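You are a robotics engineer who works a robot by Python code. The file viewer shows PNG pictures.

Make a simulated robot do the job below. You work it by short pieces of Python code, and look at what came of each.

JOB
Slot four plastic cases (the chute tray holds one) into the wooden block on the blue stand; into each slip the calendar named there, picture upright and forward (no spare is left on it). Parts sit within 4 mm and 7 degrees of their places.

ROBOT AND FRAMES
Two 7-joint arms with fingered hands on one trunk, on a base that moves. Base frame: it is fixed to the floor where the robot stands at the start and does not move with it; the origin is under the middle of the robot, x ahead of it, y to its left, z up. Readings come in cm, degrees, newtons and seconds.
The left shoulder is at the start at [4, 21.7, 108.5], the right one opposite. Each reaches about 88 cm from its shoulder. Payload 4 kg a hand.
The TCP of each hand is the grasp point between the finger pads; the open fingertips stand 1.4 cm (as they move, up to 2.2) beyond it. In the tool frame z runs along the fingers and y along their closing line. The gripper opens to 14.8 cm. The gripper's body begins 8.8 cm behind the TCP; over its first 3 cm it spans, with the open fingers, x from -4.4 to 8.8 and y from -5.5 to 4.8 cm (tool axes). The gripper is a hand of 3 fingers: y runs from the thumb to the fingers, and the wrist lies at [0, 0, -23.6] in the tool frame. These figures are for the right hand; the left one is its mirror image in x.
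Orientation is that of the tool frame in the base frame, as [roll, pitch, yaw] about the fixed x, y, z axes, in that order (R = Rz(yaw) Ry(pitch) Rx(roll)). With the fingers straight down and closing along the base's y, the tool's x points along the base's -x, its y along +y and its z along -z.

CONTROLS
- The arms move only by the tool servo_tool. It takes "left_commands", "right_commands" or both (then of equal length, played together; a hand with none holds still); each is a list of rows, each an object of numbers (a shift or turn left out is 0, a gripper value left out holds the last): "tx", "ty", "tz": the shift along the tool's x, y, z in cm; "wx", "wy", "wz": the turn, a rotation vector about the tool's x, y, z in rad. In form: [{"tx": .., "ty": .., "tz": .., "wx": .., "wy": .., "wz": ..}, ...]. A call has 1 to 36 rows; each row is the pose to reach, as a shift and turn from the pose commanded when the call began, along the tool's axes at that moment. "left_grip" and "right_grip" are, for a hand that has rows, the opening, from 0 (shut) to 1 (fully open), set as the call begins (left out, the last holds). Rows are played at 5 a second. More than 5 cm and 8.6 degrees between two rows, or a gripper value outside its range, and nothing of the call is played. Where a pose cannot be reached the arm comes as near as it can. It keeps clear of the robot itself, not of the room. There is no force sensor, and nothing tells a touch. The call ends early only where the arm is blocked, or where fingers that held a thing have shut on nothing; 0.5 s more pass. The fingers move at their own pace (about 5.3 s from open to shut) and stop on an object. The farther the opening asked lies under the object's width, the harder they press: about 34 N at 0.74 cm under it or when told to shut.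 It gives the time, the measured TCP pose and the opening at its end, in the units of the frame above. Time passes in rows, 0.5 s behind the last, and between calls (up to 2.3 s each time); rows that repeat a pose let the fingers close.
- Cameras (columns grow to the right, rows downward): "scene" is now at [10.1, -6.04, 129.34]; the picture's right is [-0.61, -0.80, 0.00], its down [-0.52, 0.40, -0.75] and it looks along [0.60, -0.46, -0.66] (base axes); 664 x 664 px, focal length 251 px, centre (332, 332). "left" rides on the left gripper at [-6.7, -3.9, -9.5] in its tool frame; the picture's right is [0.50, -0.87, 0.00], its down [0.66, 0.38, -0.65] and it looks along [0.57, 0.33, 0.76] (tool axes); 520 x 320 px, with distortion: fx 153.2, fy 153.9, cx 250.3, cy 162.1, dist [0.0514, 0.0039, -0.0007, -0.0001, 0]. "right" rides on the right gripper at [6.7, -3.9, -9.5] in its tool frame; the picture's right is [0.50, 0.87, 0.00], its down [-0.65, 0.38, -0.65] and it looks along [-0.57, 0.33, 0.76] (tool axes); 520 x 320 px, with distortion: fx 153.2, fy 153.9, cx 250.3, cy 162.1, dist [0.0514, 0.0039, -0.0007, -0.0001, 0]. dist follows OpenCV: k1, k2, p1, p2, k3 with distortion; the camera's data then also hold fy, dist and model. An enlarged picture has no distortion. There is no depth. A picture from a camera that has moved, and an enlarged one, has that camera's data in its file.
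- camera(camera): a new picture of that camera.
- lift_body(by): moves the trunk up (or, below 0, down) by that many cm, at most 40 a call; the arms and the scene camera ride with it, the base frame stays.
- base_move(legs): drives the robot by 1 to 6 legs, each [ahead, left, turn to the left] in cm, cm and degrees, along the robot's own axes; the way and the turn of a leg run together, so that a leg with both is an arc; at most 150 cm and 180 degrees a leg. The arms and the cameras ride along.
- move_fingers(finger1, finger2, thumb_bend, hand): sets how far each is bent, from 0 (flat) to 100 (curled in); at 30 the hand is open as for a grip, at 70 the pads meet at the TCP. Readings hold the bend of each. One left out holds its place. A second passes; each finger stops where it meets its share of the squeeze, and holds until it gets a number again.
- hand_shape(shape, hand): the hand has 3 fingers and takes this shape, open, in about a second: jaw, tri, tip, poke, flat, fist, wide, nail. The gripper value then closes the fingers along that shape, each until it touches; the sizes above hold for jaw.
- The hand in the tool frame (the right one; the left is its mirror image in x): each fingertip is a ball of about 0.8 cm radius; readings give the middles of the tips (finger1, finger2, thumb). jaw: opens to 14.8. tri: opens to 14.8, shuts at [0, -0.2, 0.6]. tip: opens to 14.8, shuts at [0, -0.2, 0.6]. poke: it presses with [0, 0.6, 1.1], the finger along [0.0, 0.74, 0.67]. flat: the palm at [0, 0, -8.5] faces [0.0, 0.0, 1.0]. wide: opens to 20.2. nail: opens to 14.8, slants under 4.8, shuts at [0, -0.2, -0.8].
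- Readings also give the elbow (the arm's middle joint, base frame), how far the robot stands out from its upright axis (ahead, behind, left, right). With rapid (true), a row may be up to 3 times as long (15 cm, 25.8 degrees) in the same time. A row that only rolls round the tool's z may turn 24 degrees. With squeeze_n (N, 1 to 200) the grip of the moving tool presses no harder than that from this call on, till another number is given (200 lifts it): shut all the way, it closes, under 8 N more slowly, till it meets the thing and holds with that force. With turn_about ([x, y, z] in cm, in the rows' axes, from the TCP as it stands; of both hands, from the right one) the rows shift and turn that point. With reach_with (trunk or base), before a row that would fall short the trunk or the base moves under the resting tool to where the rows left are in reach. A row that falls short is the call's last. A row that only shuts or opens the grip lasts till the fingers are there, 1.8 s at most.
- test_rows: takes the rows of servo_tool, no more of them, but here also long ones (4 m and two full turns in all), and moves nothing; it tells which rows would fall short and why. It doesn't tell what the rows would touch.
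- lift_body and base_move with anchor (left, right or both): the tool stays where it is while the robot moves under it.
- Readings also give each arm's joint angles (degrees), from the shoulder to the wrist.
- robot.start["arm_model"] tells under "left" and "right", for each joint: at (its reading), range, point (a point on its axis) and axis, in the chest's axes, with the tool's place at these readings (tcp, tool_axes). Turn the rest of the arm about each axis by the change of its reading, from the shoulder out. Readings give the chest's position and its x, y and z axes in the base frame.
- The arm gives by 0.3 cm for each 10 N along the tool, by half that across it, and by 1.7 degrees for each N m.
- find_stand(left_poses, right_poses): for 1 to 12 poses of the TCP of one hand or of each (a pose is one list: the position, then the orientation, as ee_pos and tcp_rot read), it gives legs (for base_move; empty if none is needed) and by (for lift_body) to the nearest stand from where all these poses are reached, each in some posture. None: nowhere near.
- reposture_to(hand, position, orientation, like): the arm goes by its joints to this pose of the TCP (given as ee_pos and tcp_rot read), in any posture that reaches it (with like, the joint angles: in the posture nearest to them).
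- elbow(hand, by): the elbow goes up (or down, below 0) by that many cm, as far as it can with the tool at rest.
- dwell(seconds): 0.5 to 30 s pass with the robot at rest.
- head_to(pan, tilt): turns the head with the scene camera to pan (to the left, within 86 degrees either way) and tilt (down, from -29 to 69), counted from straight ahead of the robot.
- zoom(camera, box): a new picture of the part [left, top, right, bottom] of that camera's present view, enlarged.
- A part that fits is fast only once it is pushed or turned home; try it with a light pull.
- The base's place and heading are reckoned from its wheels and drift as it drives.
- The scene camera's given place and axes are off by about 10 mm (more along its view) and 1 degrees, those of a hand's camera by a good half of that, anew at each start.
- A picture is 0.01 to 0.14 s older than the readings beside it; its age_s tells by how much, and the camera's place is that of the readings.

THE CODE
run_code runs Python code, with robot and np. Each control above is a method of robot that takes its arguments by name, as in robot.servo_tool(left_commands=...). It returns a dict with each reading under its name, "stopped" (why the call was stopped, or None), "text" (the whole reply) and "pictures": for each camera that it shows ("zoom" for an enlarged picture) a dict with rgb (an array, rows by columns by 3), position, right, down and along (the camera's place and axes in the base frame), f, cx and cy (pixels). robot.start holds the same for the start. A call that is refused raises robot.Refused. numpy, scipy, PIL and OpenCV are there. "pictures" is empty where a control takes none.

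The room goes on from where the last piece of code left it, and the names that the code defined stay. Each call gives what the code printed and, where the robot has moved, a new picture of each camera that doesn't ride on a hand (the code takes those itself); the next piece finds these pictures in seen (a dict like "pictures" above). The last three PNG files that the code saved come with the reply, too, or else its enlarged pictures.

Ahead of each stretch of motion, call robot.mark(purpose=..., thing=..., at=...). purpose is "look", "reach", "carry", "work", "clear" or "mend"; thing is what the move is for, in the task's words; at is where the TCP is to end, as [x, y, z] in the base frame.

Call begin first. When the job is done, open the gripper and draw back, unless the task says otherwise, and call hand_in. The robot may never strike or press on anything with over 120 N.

Request:
begin()

```text
The code runs in /workdir/runs/start0.
t: 0.0
left_ee_pos: [44.76, -6.89, 102.46]
left_tcp_rot: [180.0, -0.1, -179.9]
left_grip_width: 14.79
left_shape: jaw
left_bend: [30.0, 30.0, 30.0]
left_fingertips: [[-7.07, 4.15, 0.63], [7.1, 4.09, 0.59], [0.03, -8.16, 0.58]]
left_joint angles: [116.1, 2.5, -93.4, 83.3, -99.9, 110.8, -45.5]
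left_elbow: [36.74, 20.1, 123.96]
right_ee_pos: [4.72, -50.33, 104.87]
right_tcp_rot: [179.9, -0.1, -180.0]
right_grip_width: 14.77
right_shape: jaw
right_bend: [30.0, 30.0, 30.0]
right_fingertips: [[7.03, 4.1, 0.56], [-7.11, 4.01, 0.62], [0.0, -8.14, 0.61]]
right_joint angles: [120.8, 26.6, 50.4, 127.1, 17.8, 111.3, -109.9]
right_elbow: [30.16, -40.2, 126.16]
trunk travel left (down, up): [-25.5, 25.1]
robot x, y, heading: [-0.05, -0.48, 0.1]
stands out: [54.2, 27.6, 27.6, 59.5]
chest position: [0.42, -0.17, 108.38]
chest axes: [[1.0, 0.0, -0.0037], [0.0, 1.0, 0.0019], [0.0037, -0.0019, 1.0]]
head pan, tilt: [-37.3, 41.0]
at 0 s; pictures: scene
```

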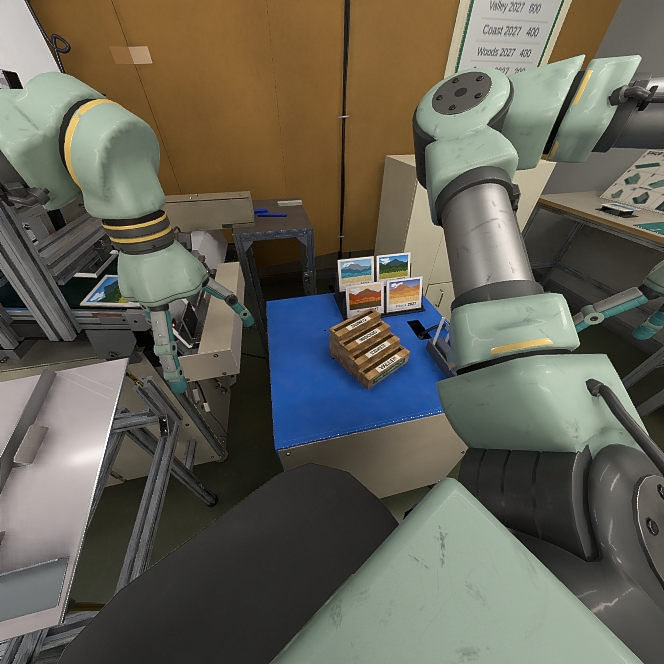

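```python
from PIL import Image
import json
def save(p,name,scale=1):
    im=Image.fromarray(np.asarray(p['rgb']).astype(np.uint8))
    if scale!=1: im=im.resize((int(im.width*scale),int(im.height*scale)),Image.LANCZOS)
    im.save(name)
print(robot.start.keys())
print(robot.start['arm_model'])
r=robot.zoom(camera='scene',box=[310,240,470,400])
z=r['pictures']['zoom']; print({k:v for k,v in z.items() if k!='rgb'}, z['rgb'].shape)
save(z,'z1.png')
r=robot.zoom(camera='scene',box=[0,340,300,640])
z2=r['pictures']['zoom']; save(z2,'z2.png')
r=robot.zoom(camera='scene',box=[0,180,260,440])
z3=r['pictures']['zoom']; save(z3,'z3.png')
```

```text
dict_keys(['stopped', 'text', 't', 'left_ee_pos', 'left_tcp_rot', 'left_grip_width', 'left_shape', 'left_bend', 'left_fingertips', 'left_joint angles', 'left_elbow', 'right_ee_pos', 'right_tcp_rot', 'right_grip_width', 'right_shape', 'right_bend', 'right_fingertips', 'right_joint angles', 'right_elbow', 'trunk travel left (down, up)', 'robot x, y, heading', 'stands out', 'chest position', 'chest axes', 'head pan, tilt', 'pictures', 'arm_model'])
{'left': {'at': [116.06, 2.51, -93.37, 83.31, -99.92, 110.77, -45.51], 'range': [[-66.0, 170.0], [-23.0, 147.0], [-147.0, 147.0], [2.0, 144.0], [-164.0, 164.0], [-164.0, 164.0], [-172.0, 172.0]], 'point': [[3.6, 14.85, 0.07], [3.6, 21.86, 0.05], [13.42, 22.35, 4.9], [36.52, 20.5, 16.1], [40.67, 12.22, 17.62], [43.87, -6.39, 18.0], [43.9, -6.41, 12.5]], 'axis': [[0.0, -1.0, 0.0019], [-0.4426, 0.0017, 0.8967], [-0.8959, -0.0447, -0.442], [0.4395, 0.057, -0.8964], [-0.1692, 0.9854, -0.0203], [0.6023, 0.6213, 0.5012], [-0.0054, 0.0036, 1.0]], 'slides': [False, False, False, False, False, False, False], 'tcp': [44.0, -6.48, -5.57], 'tool_axes': [[-1.0, -0.0031, -0.0054], [-0.003, 1.0, -0.0036], [0.0054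, -0.0036, -1.0]]}, 'right': {'at': [120.78, 26.55, 50.45, 127.07, 17.81, 111.3, -109.88], 'range': [[-66.0, 170.0], [-23.0, 147.0], [-147.0, 147.0], [2.0, 144.0], [-164.0, 164.0], [-164.0, 164.0], [-172.0, 172.0]], 'point': [[3.6, -14.43, 0.12], [3.6, -21.45, 0.14], [12.0, -26.34, 5.19], [29.73, -39.81, 18.1], [21.91, -44.63, 20.03], [3.79, -49.93, 20.35], [3.82, -49.95, 14.85]], 'axis': [[0.0, -1.0, 0.0019], [0.5149, -0.0016, -0.8573], [0.7669, -0.4461, 0.4614], [0.153, -0.5711, -0.8065], [-0.9596, -0.2808, 0.0169], [-0.2913, -0.8156, -0.4999], [0.0063, -0.0026, -1.0]], 'slides': [False, False, False, False, False, False, False], 'tcp': [3.94, -50.0, -3.22], 'tool_axes': [[-1.0, 0.0, -0.0063], [0.0, 1.0, -0.0026], [0.0063, -0.0026, -1.0]]}}
{'position': array([ 10.1 ,  -6.04, 129.34]), 'right': array([-6.054e-01, -7.959e-01,  7.000e-04]), 'down': array([-0.5245,  0.3983, -0.7525]), 'along': array([ 0.5986, -0.4559, -0.6586]), 'f': 1040.9, 'cx': 91.3, 'cy': 381.8, 'age_s': 0.091} (664, 664, 3)
at 0 s; pictures: z1.png, z2.png, z3.png
```

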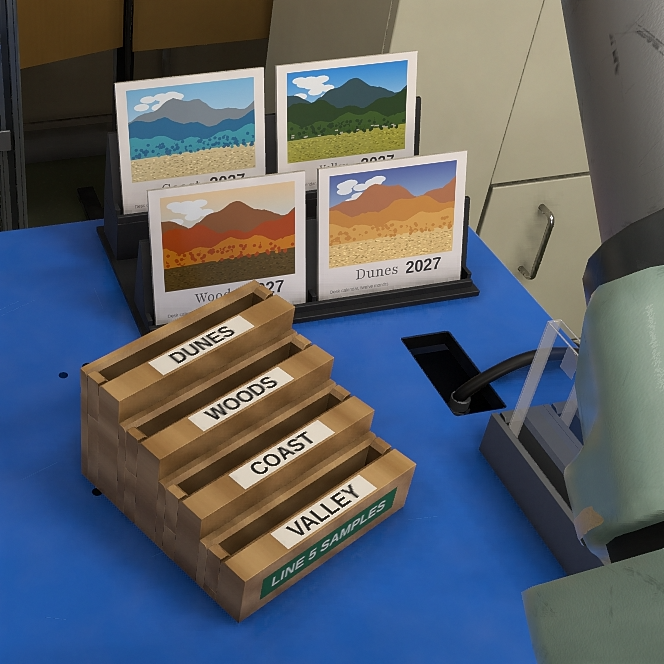

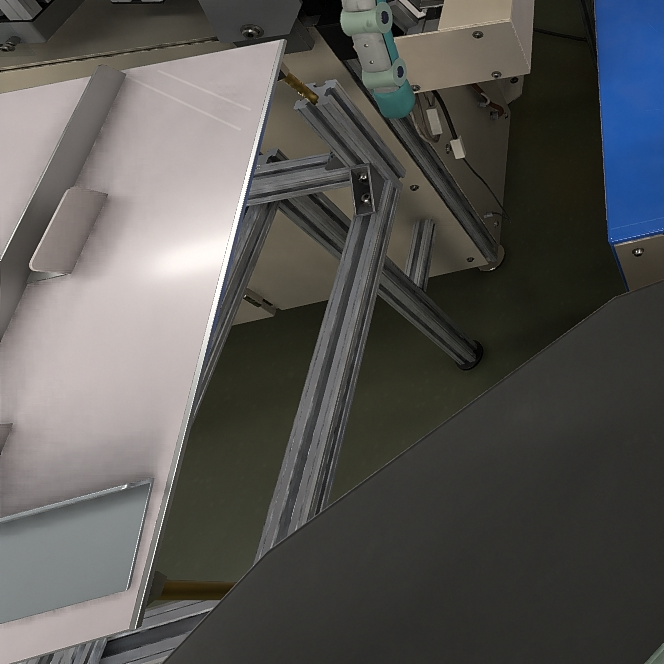

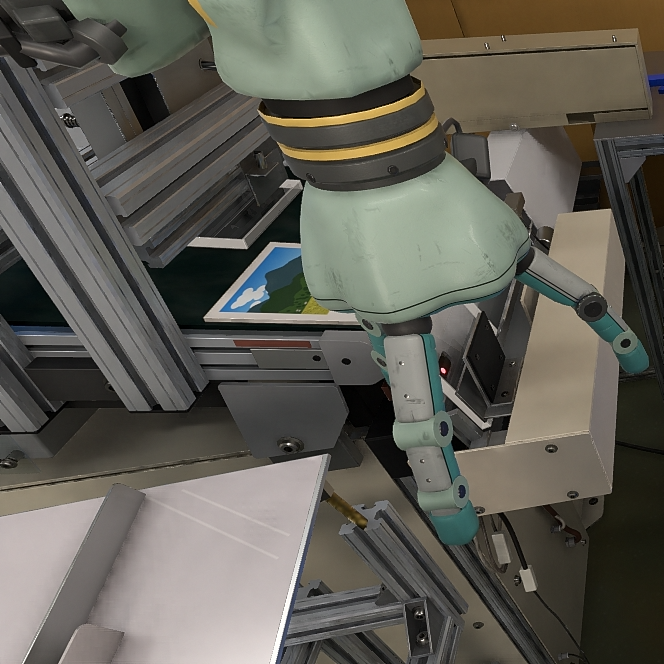

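```python
S0=robot.start['pictures']['scene']
r=robot.camera(camera='left'); L0=r['pictures']['left']; save(L0,'l.png',2)
r=robot.camera(camera='right'); R0=r['pictures']['right']; save(R0,'r.png',2)
for p in (L0,R0): print({k:v for k,v in p.items() if k!='rgb'})
```

```text
{'position': array([ 51.58, -10.81, 111.91]), 'right': array([-4.973e-01, -8.676e-01,  4.000e-04]), 'down': array([-0.6553,  0.376 ,  0.6553]), 'along': array([-0.5686,  0.3256, -0.7554]), 'f': 153.2, 'cx': 250.3, 'cy': 162.1, 'fy': 153.9, 'dist': array([ 0.0514,  0.0039, -0.0007, -0.0001,  0.    ]), 'model': 'radial', 'age_s': 0.088}
{'position': array([ -2.07, -54.34, 114.24]), 'right': array([-0.4993,  0.8664,  0.0022]), 'down': array([0.6559, 0.3761, 0.6545]), 'along': array([ 0.5662,  0.3282, -0.7561]), 'f': 153.2, 'cx': 250.3, 'cy': 162.1, 'fy': 153.9, 'dist': array([ 0.0514,  0.0039, -0.0007, -0.0001,  0.    ]), 'model': 'radial', 'age_s': 0.066}
at 0 s; pictures: l.png, r.png
```

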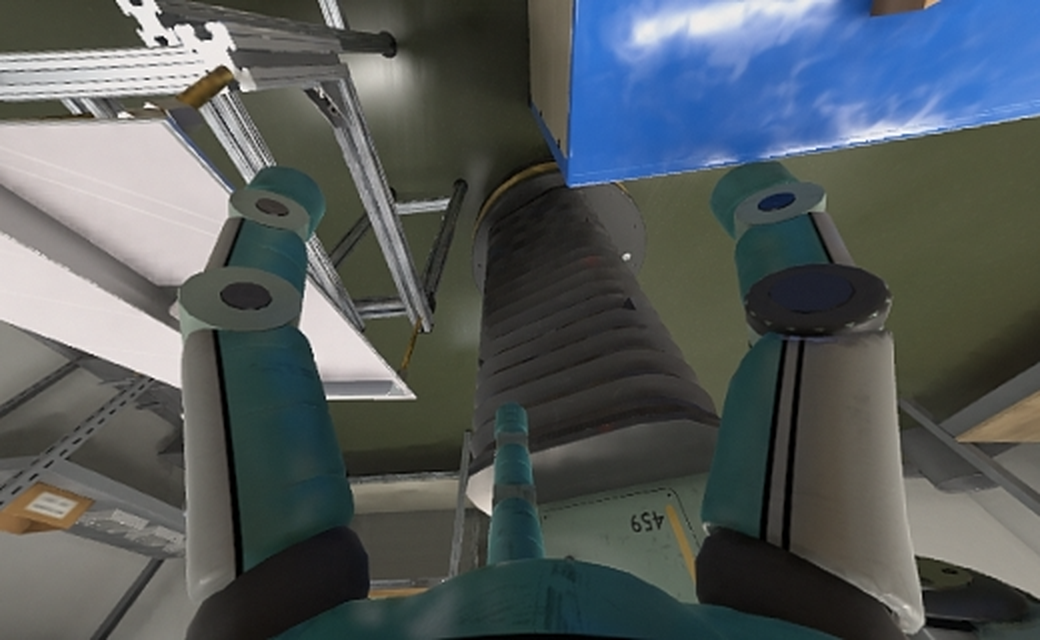

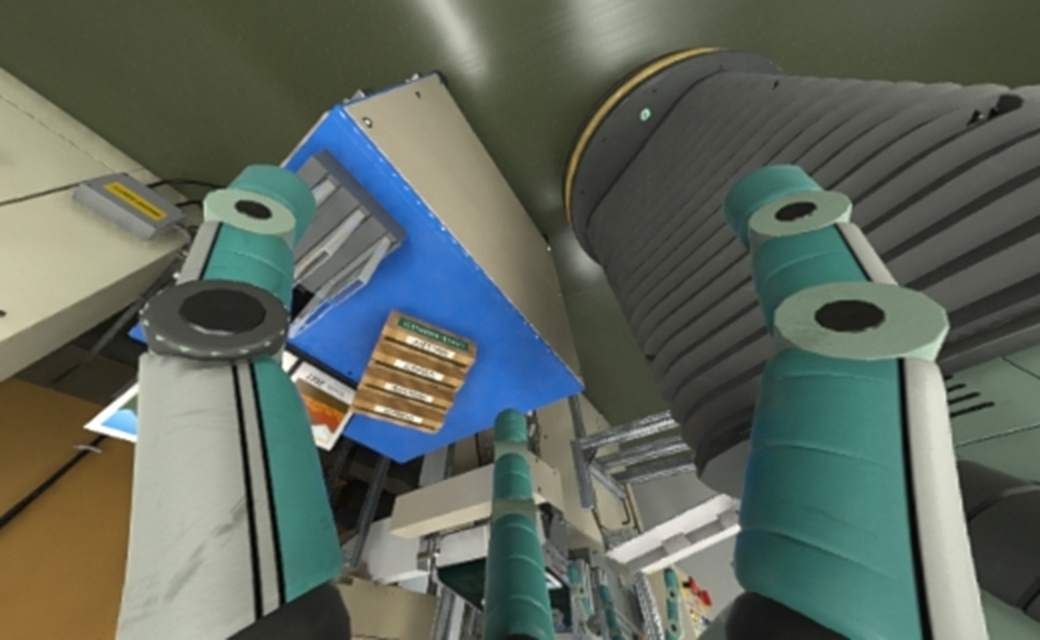

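```python
r=robot.zoom(camera='right',box=[120,60,260,230]); ZR1=r['pictures']['zoom']; save(ZR1,'z1.png',2); print(ZR1['rgb'].shape,{k:v for k,v in ZR1.items() if k!='rgb'})
r=robot.zoom(camera='scene',box=[0,530,110,640]); save(r['pictures']['zoom'],'z2.png')
r=robot.zoom(camera='left',box=[130,130,230,220]); save(r['pictures']['zoom'],'z3.png',2)
```

```text
(321, 520, 3) {'position': array([ -2.07, -54.34, 114.24]), 'right': array([-0.4993,  0.8664,  0.0022]), 'down': array([0.6559, 0.3761, 0.6545]), 'along': array([ 0.5662,  0.3282, -0.7561]), 'f': 295.8, 'cx': 371.8, 'cy': 191.5, 'age_s': 0.066}
at 0 s; pictures: z1.png, z2.png, z3.png
```

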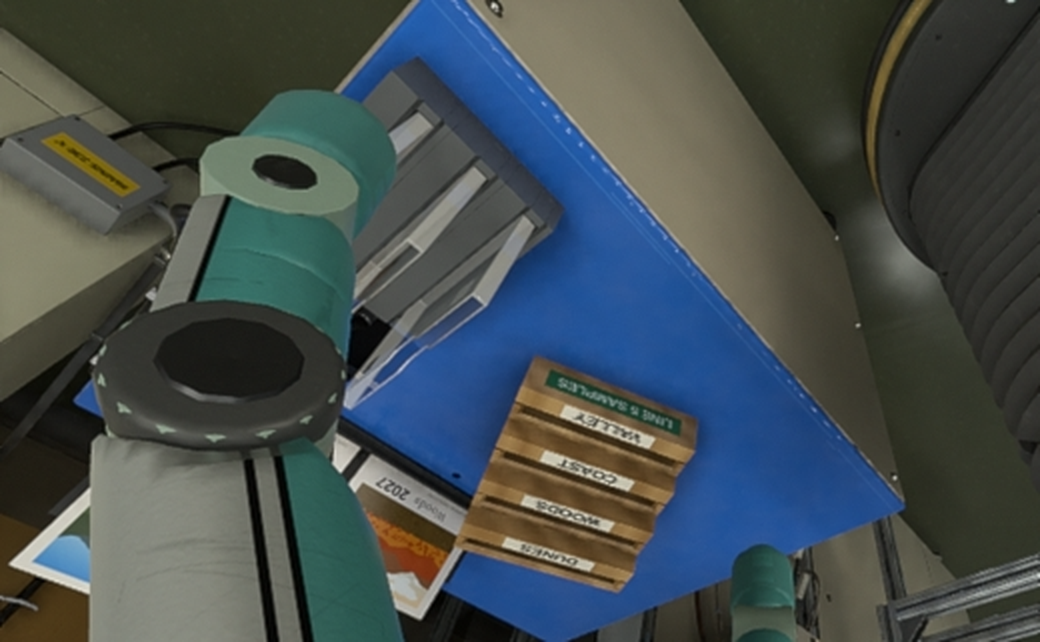

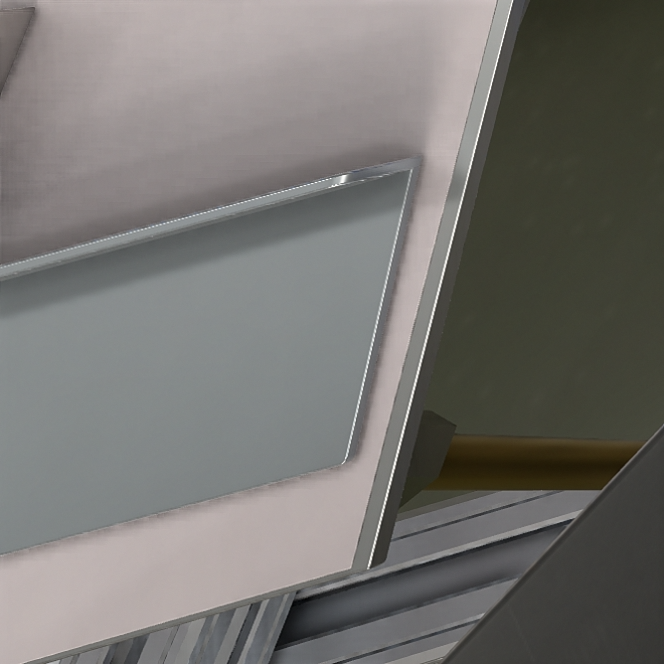

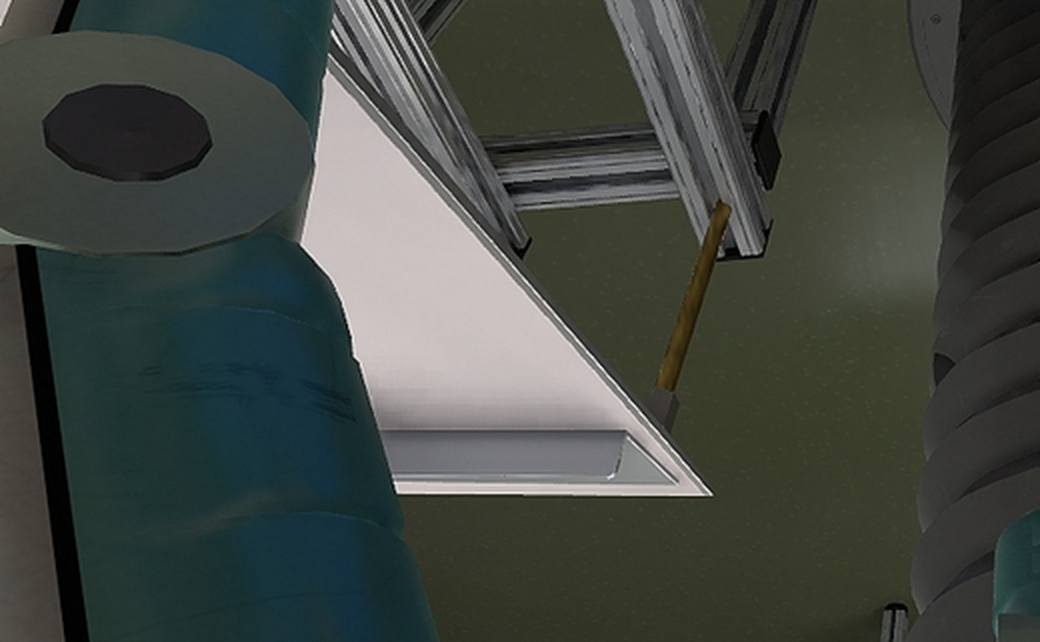

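```python
Zs={}
for nm,box in dict(block=[315,295,425,405],cal=[325,240,435,350],rack=[390,290,500,400],stand=[250,270,500,520]).items():
    Zs[nm]=robot.zoom(camera='scene',box=box)['pictures']['zoom']
robot.mark(purpose='look',thing='chute tray',at=[44.8,-6.9,102.5])
r=robot.head_to(pan=20,tilt=45); print(r['text'])
```

```text
t: 1.7
left_ee_pos: [44.72, -6.89, 102.44]
left_tcp_rot: [179.9, -0.2, -179.9]
left_grip_width: 14.79
left_shape: jaw
left_bend: [30.0, 30.0, 30.0]
left_fingertips: [[-7.07, 4.15, 0.63], [7.1, 4.09, 0.59], [0.03, -8.16, 0.58]]
left_joint angles: [116.1, 2.5, -93.4, 83.3, -99.9, 110.8, -45.5]
left_elbow: [37.13, 20.41, 124.31]
right_ee_pos: [4.73, -50.3, 104.88]
right_tcp_rot: [179.9, -0.1, -180.0]
right_grip_width: 14.77
right_shape: jaw
right_bend: [30.0, 30.0, 30.0]
right_fingertips: [[7.03, 4.1, 0.56], [-7.11, 4.01, 0.62], [0.0, -8.14, 0.61]]
right_joint angles: [120.7, 26.5, 50.5, 127.1, 17.7, 111.3, -109.8]
right_elbow: [30.25, -40.26, 126.39]
trunk travel left (down, up): [-25.5, 25.1]
robot x, y, heading: [-0.05, -0.48, 0.1]
stands out: [54.2, 27.6, 27.6, 59.5]
chest position: [0.42, -0.16, 108.38]
chest axes: [[1.0, 0.0, -0.0037], [0.0, 1.0, 0.0019], [0.0037, -0.0019, 1.0]]
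head pan, tilt: [20.1, 45.0]
at 2 s; pictures: scene, 011_zoom.png, 012_zoom.png, 013_zoom.png
```

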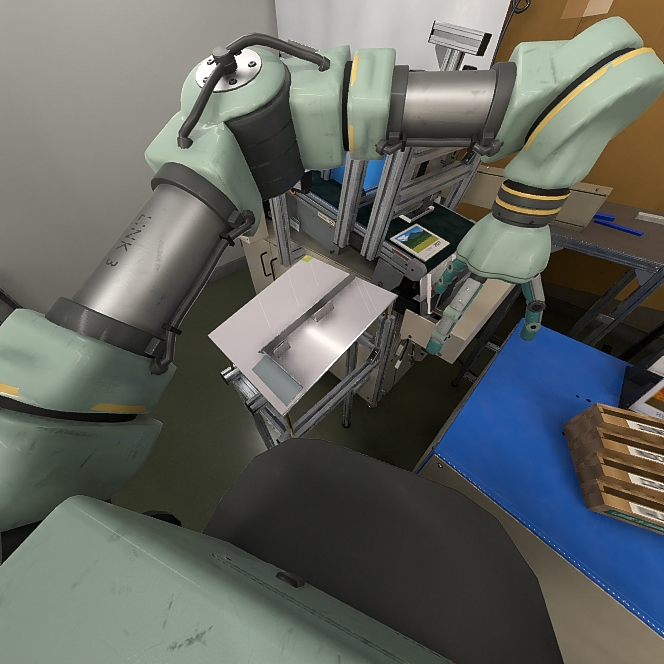

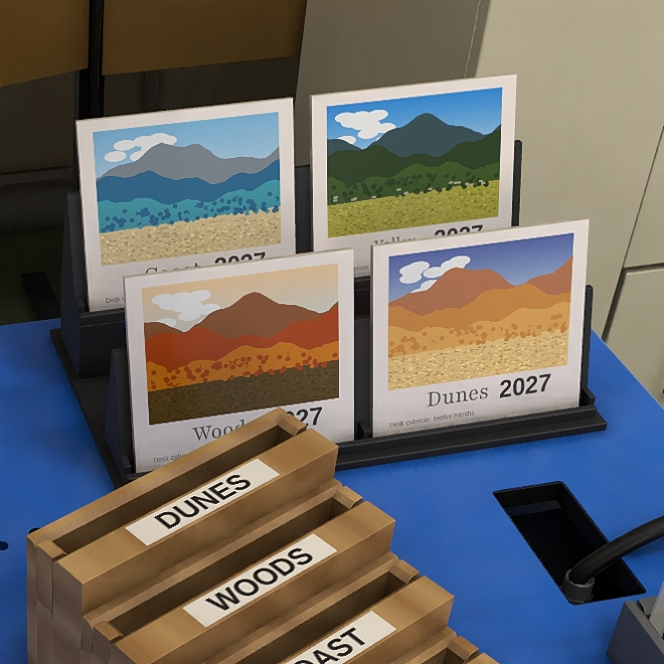

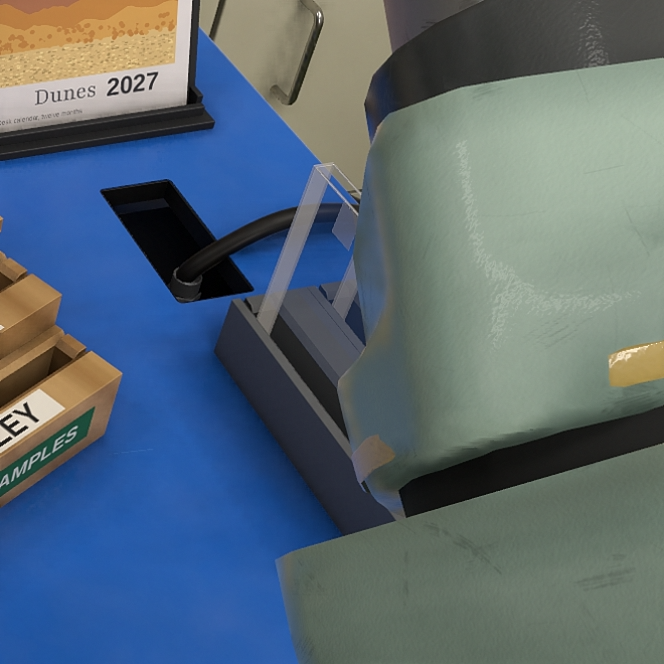

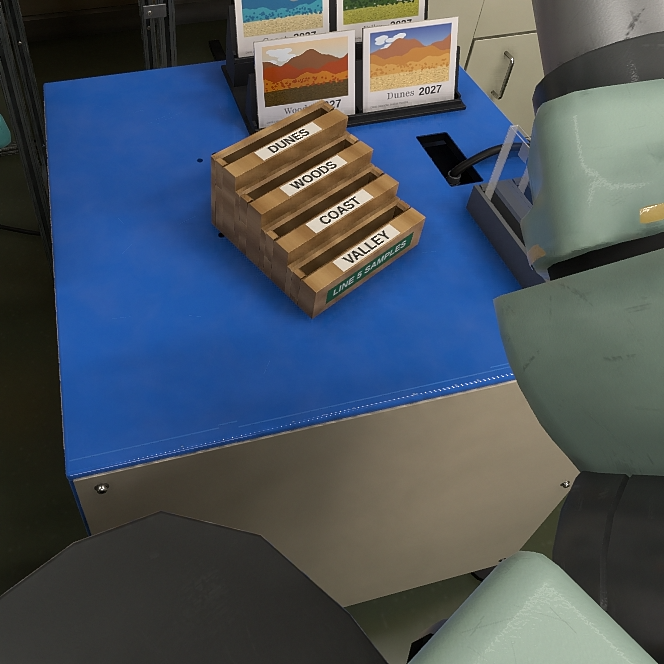

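```python
S1=seen['scene']; print({k:v for k,v in S1.items() if k!='rgb'})
Zs['tray']=robot.zoom(camera='scene',box=[200,235,400,435])['pictures']['zoom']; save(Zs['tray'],'z1.png',1.5)
Zs['conv']=robot.zoom(camera='scene',box=[370,200,550,380])['pictures']['zoom']; save(Zs['conv'],'z2.png',1.5)
Zs['tray2']=robot.zoom(camera='scene',box=[245,290,355,400])['pictures']['zoom']; save(Zs['tray2'],'z3.png',1.5)
```

```text
{'position': array([ 11.12,   2.92, 128.7 ]), 'right': array([ 0.343 , -0.9393, -0.003 ]), 'down': array([-0.6665, -0.2411, -0.7054]), 'along': array([ 0.6619,  0.244 , -0.7088]), 'f': 250.8, 'cx': 332.0, 'cy': 332.0, 'age_s': 0.091}
at 2 s; pictures: z1.png, z2.png, z3.png
```

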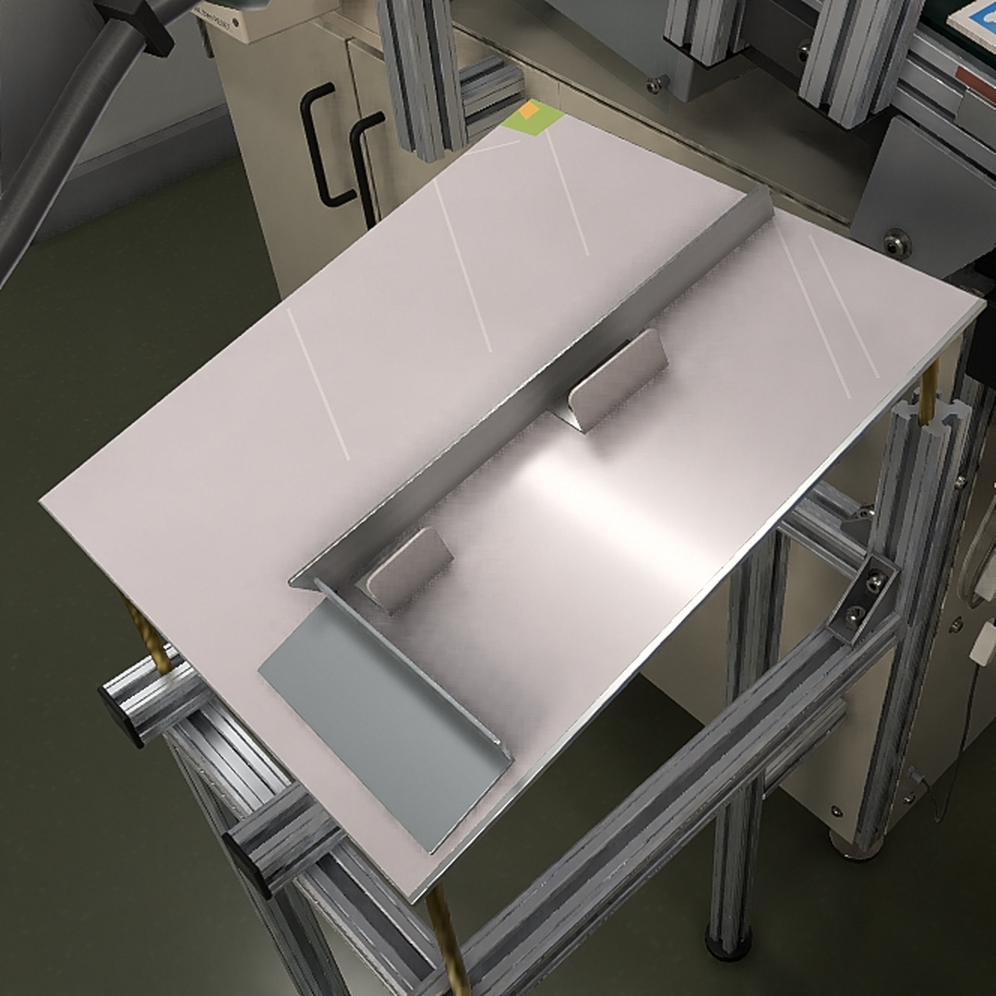

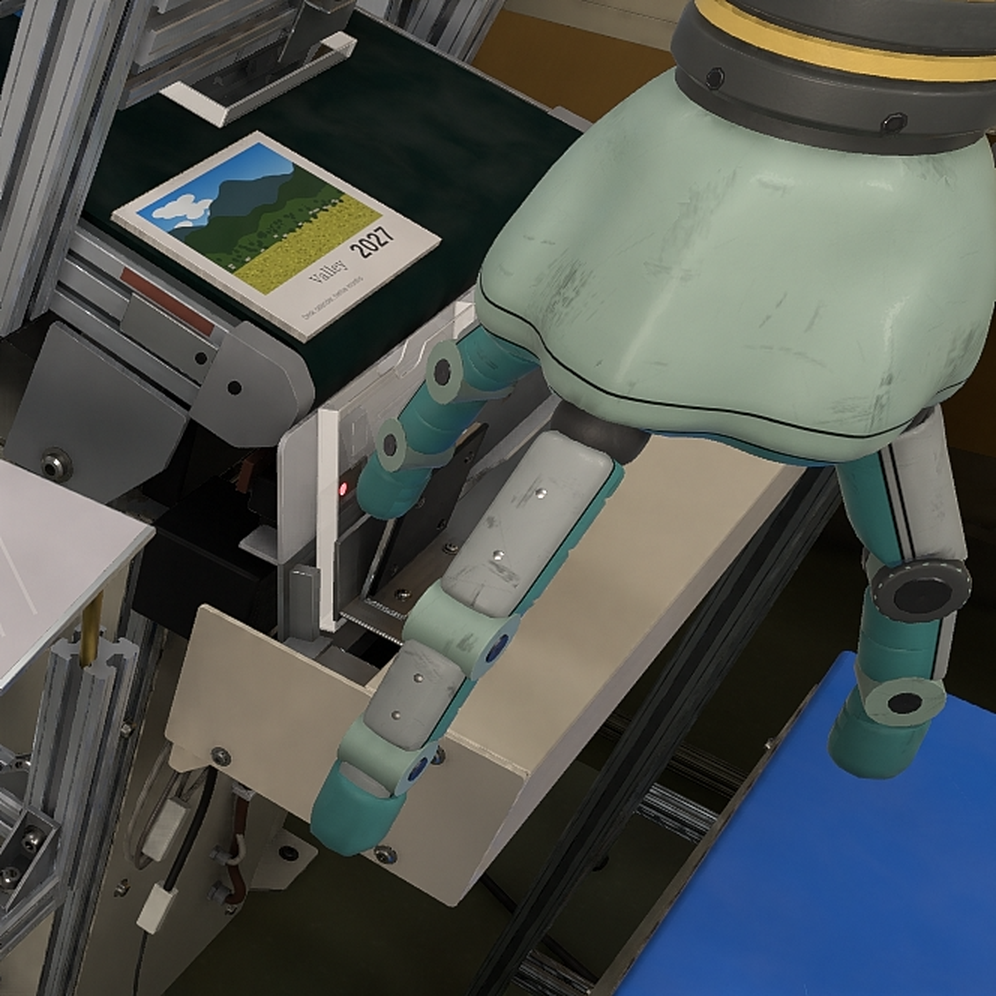

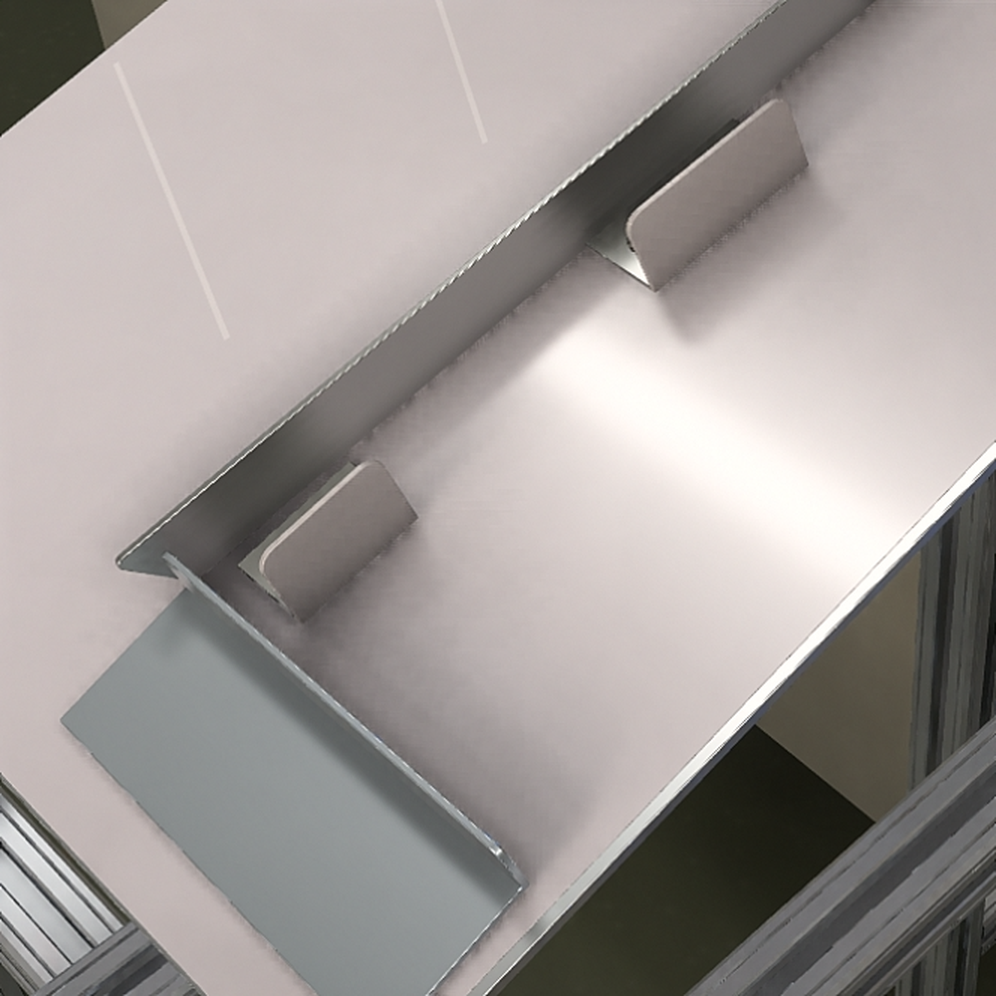

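```python
import cv2
from scipy.spatial.transform import Rotation as Rot
from scipy.optimize import least_squares
np.set_printoptions(precision=2,suppress=True,linewidth=160)
def ray(p,u,v):
    if 'dist' in p and p.get('dist') is not None:
        K=np.array([[p['f'],0,p['cx']],[0,p.get('fy',p['f']),p['cy']],[0,0,1]])
        x,y=cv2.undistortPoints(np.array([[[u,v]]],float),K,np.array(p['dist']))[0,0]
    else:
        x=(u-p['cx'])/p['f']; y=(v-p['cy'])/p['f']
    d=x*p['right']+y*p['down']+p['along']
    return np.array(p['position'],float), d/np.linalg.norm(d)
def proj(p,X):
    X=np.atleast_2d(np.array(X,float))-p['position']
    x=X@p['right']/(X@p['along']); y=X@p['down']/(X@p['along'])
    if 'dist' in p and p.get('dist') is not None:
        k1,k2,p1,p2,k3=p['dist']; r2=x*x+y*y; s=1+k1*r2+k2*r2*r2+k3*r2**3
        x,y=x*s+2*p1*x*y+p2*(r2+2*x*x), y*s+p1*(r2+2*y*y)+2*p2*x*y
    return np.stack([p['cx']+p['f']*x,p['cy']+p.get('fy',p['f'])*y],-1)
def onz(p,u,v,z):
    o,d=ray(p,u,v); return o+d*(z-o[2])/d[2]
def tri(*obs):
    A=np.zeros((3,3));b=np.zeros(3);rs=[]
    for p,u,v in obs:
        o,d=ray(p,u,v); M=np.eye(3)-np.outer(d,d); A+=M;b+=M@o; rs.append((o,M))
    X=np.linalg.solve(A,b)
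    return X,[round(float(np.linalg.norm(M@(X-o))),2) for o,M in rs]
def grid(p,name,scale=1.5,box=None,step=50,pts=None,lines=None,gamma=1.0):
    a=np.asarray(p['rgb']).astype(np.uint8)
    if gamma!=1.0: a=(255*(a/255.)**gamma).astype(np.uint8)
    H,W=a.shape[:2]
    if box is None: box=[0,0,W,H]
    x0,y0,x1,y1=box
    im=cv2.resize(a[y0:y1,x0:x1],None,fx=scale,fy=scale,interpolation=cv2.INTER_CUBIC)
    im=np.ascontiguousarray(im)
    T=lambda q:(int(round(((q[0]-x0)*scale-0.5)*16)),int(round(((q[1]-y0)*scale-0.5)*16)))
    if lines is not None:
        for a_,b_ in lines:
            q=proj(p,np.linspace(a_,b_,8))
            for i in range(7): cv2.line(im,T(q[i]),T(q[i+1]),(0,255,0),1,cv2.LINE_AA,4)
    if pts is not None:
        for q in proj(p,pts): cv2.circle(im,T(q),3*16,(255,0,0),1,cv2.LINE_AA,4)
    Image.fromarray(im).save(name)
Zs['chute']=robot.zoom(camera='scene',box=[390,235,500,345])['pictures']['zoom']; save(Zs['chute'],'z3.png',1.5)
ZRb=robot.zoom(camera='right',box=[160,150,270,220])['pictures']['zoom']; save(ZRb,'z2.png',2)
save(Zs['block'],'z1.png',1.5)
```

```text
at 2 s; pictures: z3.png, z2.png, z1.png
```

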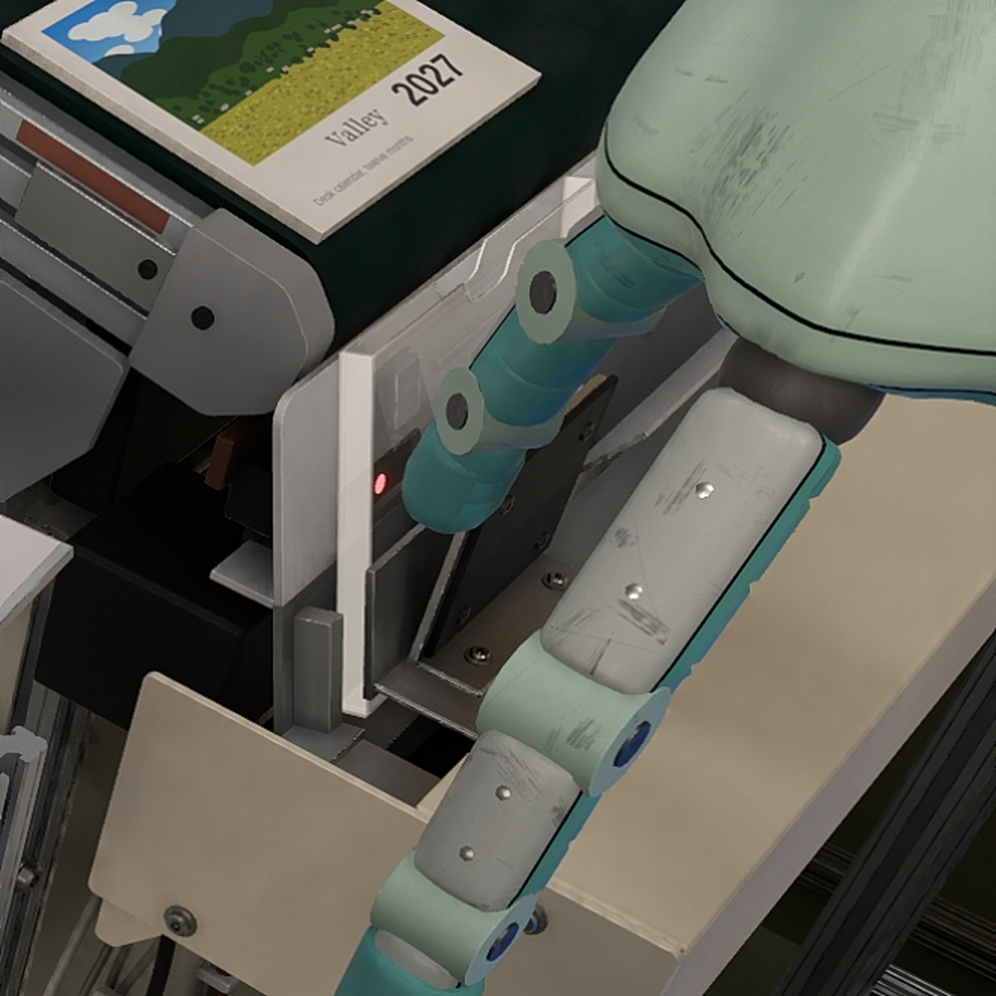

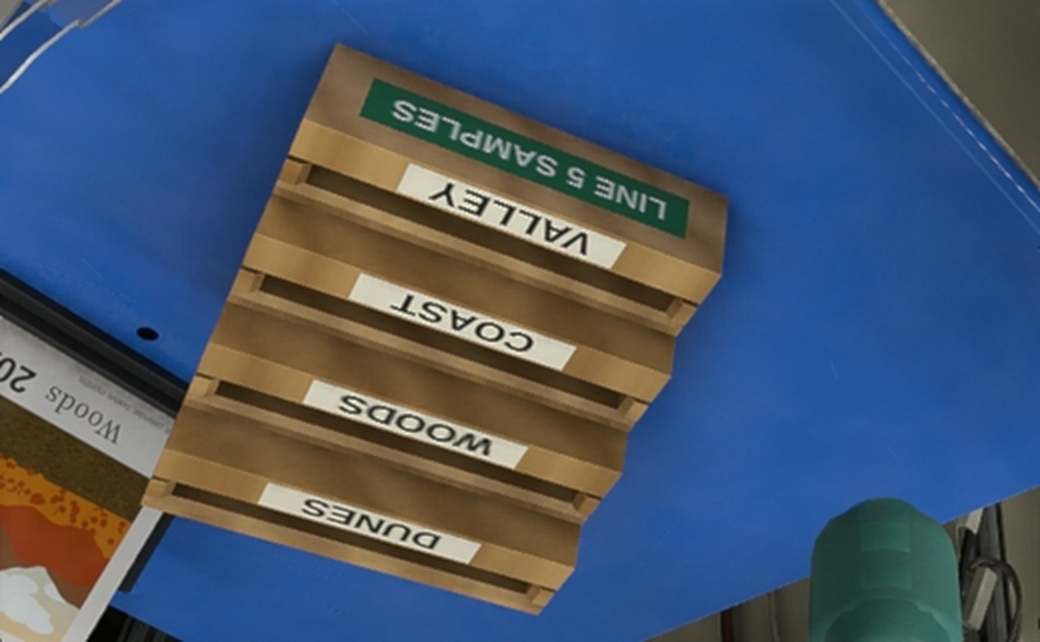

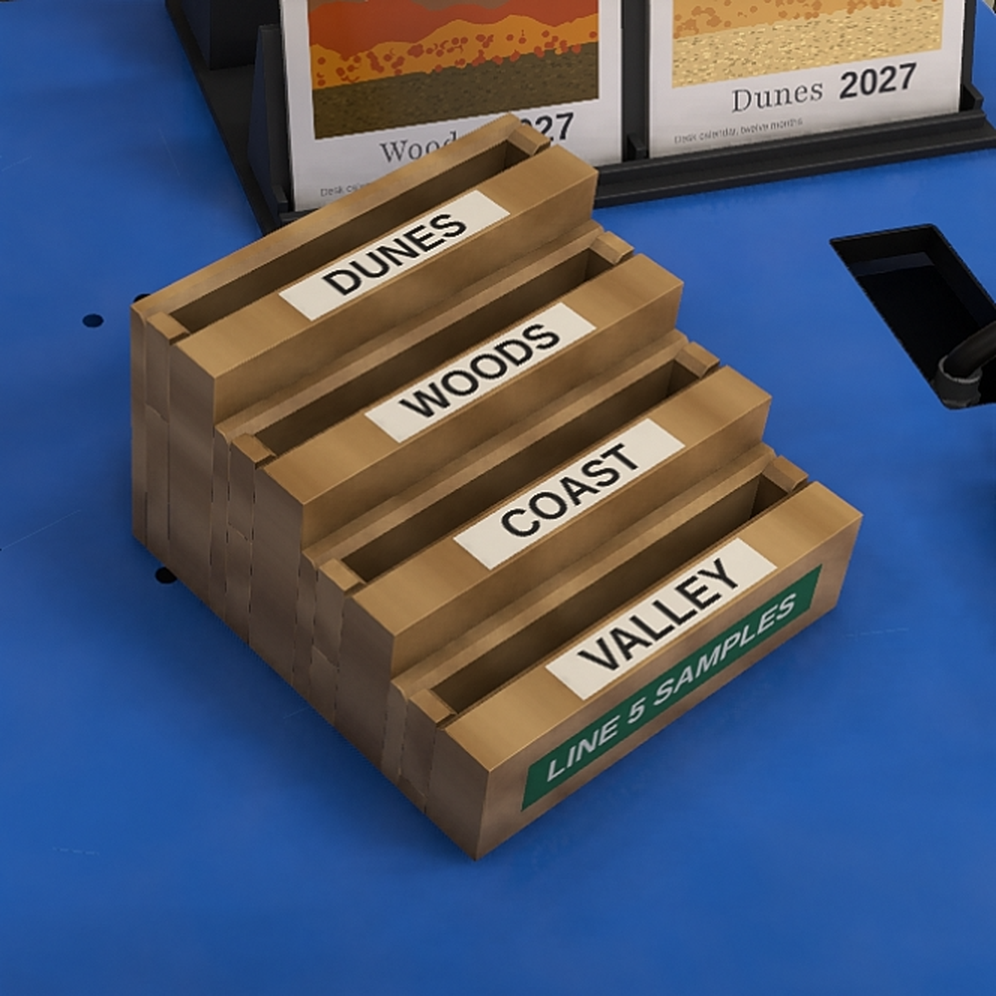

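```python
B=Zs['block']
pairs={'botFL':((477,860),(727,197)),'botFR':((836,606),(338,43)),'t1FL':((490,771),(722,275)),'t1FR':((862,515),(303,119)),
't2FL':((395,636),(671,374)),'t2FR':((771,394),(254,232)),'t3FL':((303,505),(622,473)),'t3FR':((683,281),(207,343)),'t4FL':((214,378),(574,568)),'t4FR':((597,171),(162,450)),
't4BL':((131,305),(538,614)),'t4BR':((509,112),(141,502))}
BP={}
for k,(a,b) in pairs.items():
    X,e=tri((B,a[0]/1.5,a[1]/1.5),(ZRb,b[0]/2,b[1]/2)); BP[k]=X; print(k,X,e)
# chute case from 2 head poses
print(tri((S0,80,305.5),(Zs['conv'],112/1.5,214/1.5)))
print(tri((Zs['conv'],152/1.5,528/1.5),(S0,127.5,358.3)))
print(tri((Zs['conv'],526/1.5,775/1.5),(S0,590*260/664,180+432*260/664)))
print(tri((Zs['conv'],334/1.5,632/1.5),(S0,490*260/664,180+428*260/664)))
```

```text
botFL [ 36.03 -38.04  72.78] [0.63, 0.63]
botFR [ 36.14 -54.3   72.83] [0.71, 0.71]
t1FL [ 36.04 -37.97  77.06] [0.62, 0.62]
t1FR [ 36.25 -54.37  77.03] [0.68, 0.68]
t2FL [ 40.29 -37.95  78.97] [0.64, 0.64]
t2FR [ 40.53 -54.39  79.02] [0.74, 0.74]
t3FL [ 44.53 -37.88  80.99] [0.62, 0.62]
t3FR [ 44.77 -54.34  81.01] [0.71, 0.71]
t4FL [ 48.8  -37.84  82.98] [0.62, 0.62]
t4FR [ 49.03 -54.29  83.01] [0.7, 0.7]
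t4BL [ 52.89 -37.78  83.04] [0.68, 0.68]
t4BR [ 53.19 -54.25  82.92] [0.81, 0.81]
(array([82.48, 11.25, 96.28]), [0.17, 0.17])
(array([57.92,  4.79, 95.27]), [0.03, 0.03])
(array([ 60.55, -12.81,  84.77]), [0.1, 0.1])
(array([74.04, -5.08, 79.46]), [0.02, 0.02])
at 2 s; pictures: none, as the robot has not moved
```

```python
ST=Zs['stand']; zt=72.8
for nm,(u,v) in dict(nearL=(66,477),farL=(44,83),nearEdge=(514,378),rightEdge=(462,67),rightEdge2=(520,135),rackc=(467,205),rackc2=(523,285),calbaseR=(466,108),calbaseBL=(222,67)).items():
    print(nm,onz(ST,u,v,zt))
for nm,(u,v) in dict(nearL=(583/2,388/2),nearR=(340/2,104/2),farL=(403/2,463/2)).items():
    print('R',nm,onz(R0,u,v,zt))
for nm,(u,v) in dict(rack1=(565/2,210/2),rack2=(417/2,57/2),farR=(75/2,402/2)).items():
    print('R',nm,onz(ZR1,u,v,zt))
print('case1 top far', tri((Zs['rack'],316,165),(ZR1,347/2,408/2)))
print('woods TL', tri((Zs['cal'],124,277),(ZR1,421/2,619/2)))
print('valley TR', tri((Zs['cal'],517,74),(ZR1,10/2,565/2)))
# floor feet
for nm,(u,v) in dict(foot1=(728/1.5,950/1.5),mfoot=(855/1.5,850/1.5)).items(): print(nm,onz(Zs['tray'],u,v,0))
for nm,(u,v) in dict(f1=(390/2,43/2),f2=(460/2,187/2),standbot=(530/2,108/2)).items(): print(nm,onz(L0,u,v,0))
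print('tray near corner',tri((Zs['tray'],414/1.5,897/1.5),(L0,416/2,398/2)))
print('tray far corner',tri((Zs['tray'],986/1.5,300/1.5),(L0,165/2,120/2)))
print('stand corner',tri((ST,66,477),(L0,568/2,186/2)))
```

```text
nearL [ 37.53 -10.95  72.8 ]
farL [ 92.03 -35.69  72.8 ]
nearEdge [ 20.25 -48.94  72.8 ]
rightEdge [ 56.9  -89.21  72.8 ]
rightEdge2 [ 41.54 -81.58  72.8 ]
rackc [ 37.45 -64.64  72.8 ]
rackc2 [ 26.23 -59.34  72.8 ]
calbaseR [ 49.84 -80.85  72.8 ]
calbaseBL [ 79.37 -59.6   72.8 ]
R nearL [ 35.86 -11.77  72.8 ]
R nearR [ 10.53 -66.93  72.8 ]
R farL [ 88.16 -34.46  72.8 ]
R rack1 [ 20.88 -56.23  72.8 ]
R rack2 [ 15.74 -67.59  72.8 ]
R farR [ 62.63 -90.24  72.8 ]
case1 top far (array([ 35.21, -63.99,  85.73]), [0.67, 0.67])
woods TL (array([ 65.94, -54.27,  84.47]), [0.87, 0.87])
valley TR (array([ 64.58, -84.84,  88.52]), [1.04, 1.04])
foot1 [68.29 16.24  0.  ]
mfoot [84.19  6.36  0.  ]
f1 [66.15 14.25  0.  ]
f2 [28.55 18.52  0.  ]
standbot [ 36.07 -12.     0.  ]
tray near corner (array([27.14, 17.42, 87.04]), [0.88, 0.88])
tray far corner (array([56.94,  4.17, 95.23]), [0.81, 0.81])
stand corner (array([ 37.32, -11.41,  73.19]), [0.49, 0.49])
at 2 s; pictures: none, as the robot has not moved
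```

```python
for nm,(u,v) in dict(c1=(1/2,68/2),c2=(125/2,172/2)).items(): print(nm,onz(R0,u,v,0))
for pose in ([68,-79,87.5,180,0,61],[68,-79,87.5,180,0,-119],[75,-66,87.5,180,0,61],[75,-66,87.5,180,0,-119],[81,-4,91,180,0,180],[81,-4,91,180,0,0]):
    for h in ('left','right'):
        try:
            r=robot.find_stand(**{h+'_poses':[pose]}); print(h,pose,r['text'])
        except Exception as e: print(h,pose,e)
Z=robot.zoom(camera='right',box=[0,0,200,250])['pictures']['zoom']; save(Z,'z1.png',2)
grid(S0,'z2.png',3,[360,100,664,420])
```

```text
c1 [  72.18 -162.54    0.  ]
c2 [  87.91 -143.15    0.  ]
left [68, -79, 87.5, 180, 0, 61] legs: [[15.0, -105.0, 0.0]]
by: 0.0
right [68, -79, 87.5, 180, 0, 61] legs: [[15.0, -105.0, 0.0], [0.0, 0.0, 60.0]]
by: 0.0
left [68, -79, 87.5, 180, 0, -119] legs: [[15.0, -105.0, 0.0]]
by: 0.0
right [68, -79, 87.5, 180, 0, -119] legs: [[15.0, -105.0, 0.0], [0.0, 0.0, 60.0]]
by: 0.0
left [75, -66, 87.5, 180, 0, 61] legs: [[30.0, -112.5, 0.0]]
by: 0.0
right [75, -66, 87.5, 180, 0, 61] legs: [[15.0, -105.0, 0.0], [0.0, 0.0, 90.0]]
by: 0.0
left [75, -66, 87.5, 180, 0, -119] legs: [[30.0, -112.5, 0.0]]
by: 0.0
right [75, -66, 87.5, 180, 0, -119] legs: [[15.0, -105.0, 0.0], [0.0, 0.0, 90.0]]
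by: 0.0
left [81, -4, 91, 180, 0, 180] legs: [[0.0, -7.5, 0.0], [0.0, 0.0, -60.0]]
by: 0.0
right [81, -4, 91, 180, 0, 180] legs: [[67.5, 60.0, 0.0]]
by: -10.0
left [81, -4, 91, 180, 0, 0] legs: [[0.0, -7.5, 0.0], [0.0, 0.0, -60.0]]
by: 0.0
right [81, -4, 91, 180, 0, 0] legs: [[67.5, 60.0, 0.0]]
by: -10.0
at 2 s; pictures: scene, z1.png, z2.png
```

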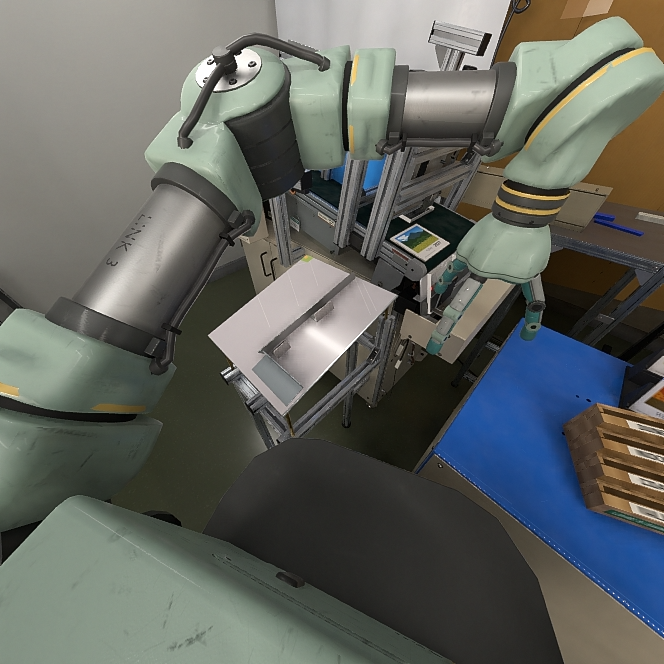

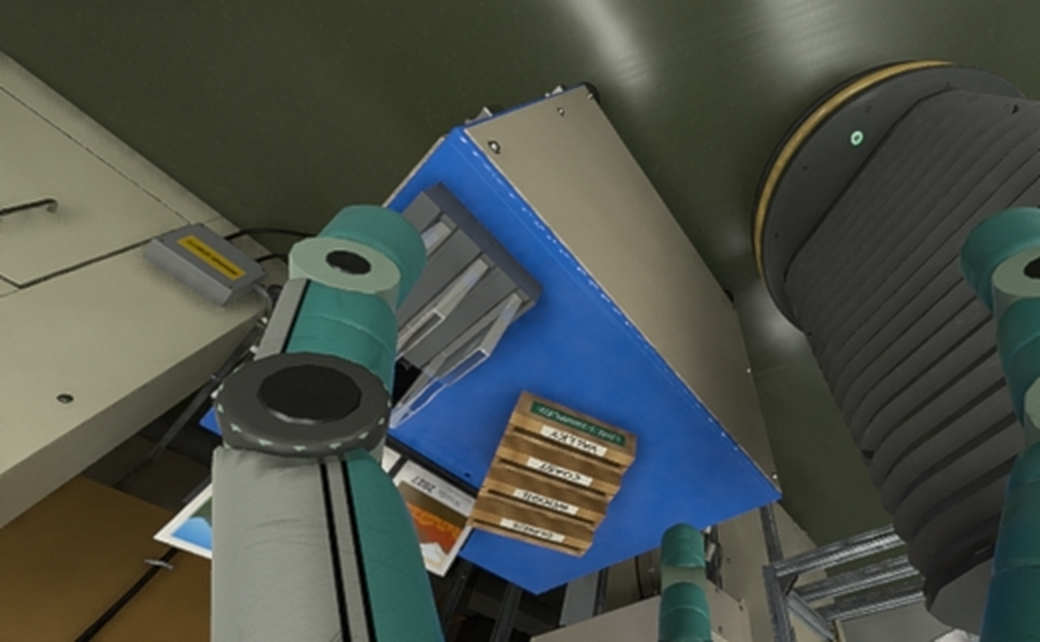

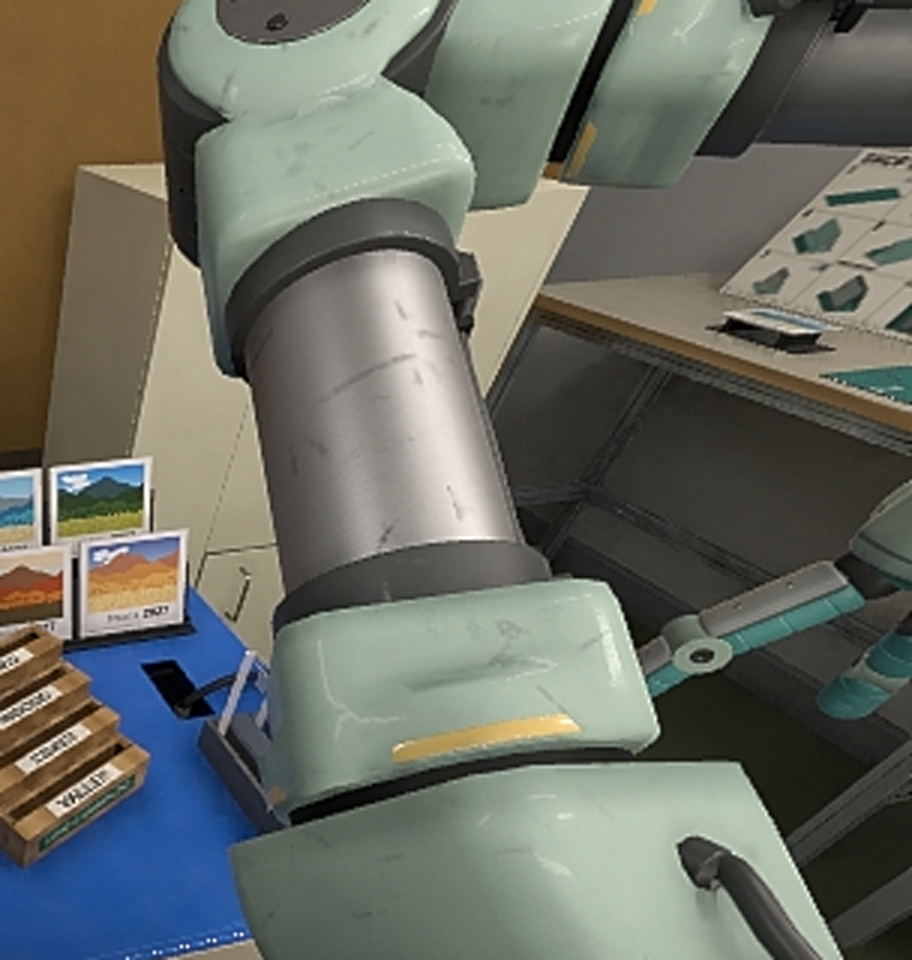

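```python
Zs['gantry']=robot.zoom(camera='scene',box=[330,130,500,300])['pictures']['zoom']; save(Zs['gantry'],'z1.png',1.5)
save(z3,'z2.png',1.5)
Zs['gantry2']=robot.zoom(camera='scene',box=[260,0,560,300])['pictures']['zoom']; save(Zs['gantry2'],'z3.png',1.5)
```

```text
at 2 s; pictures: z1.png, z2.png, z3.png
```

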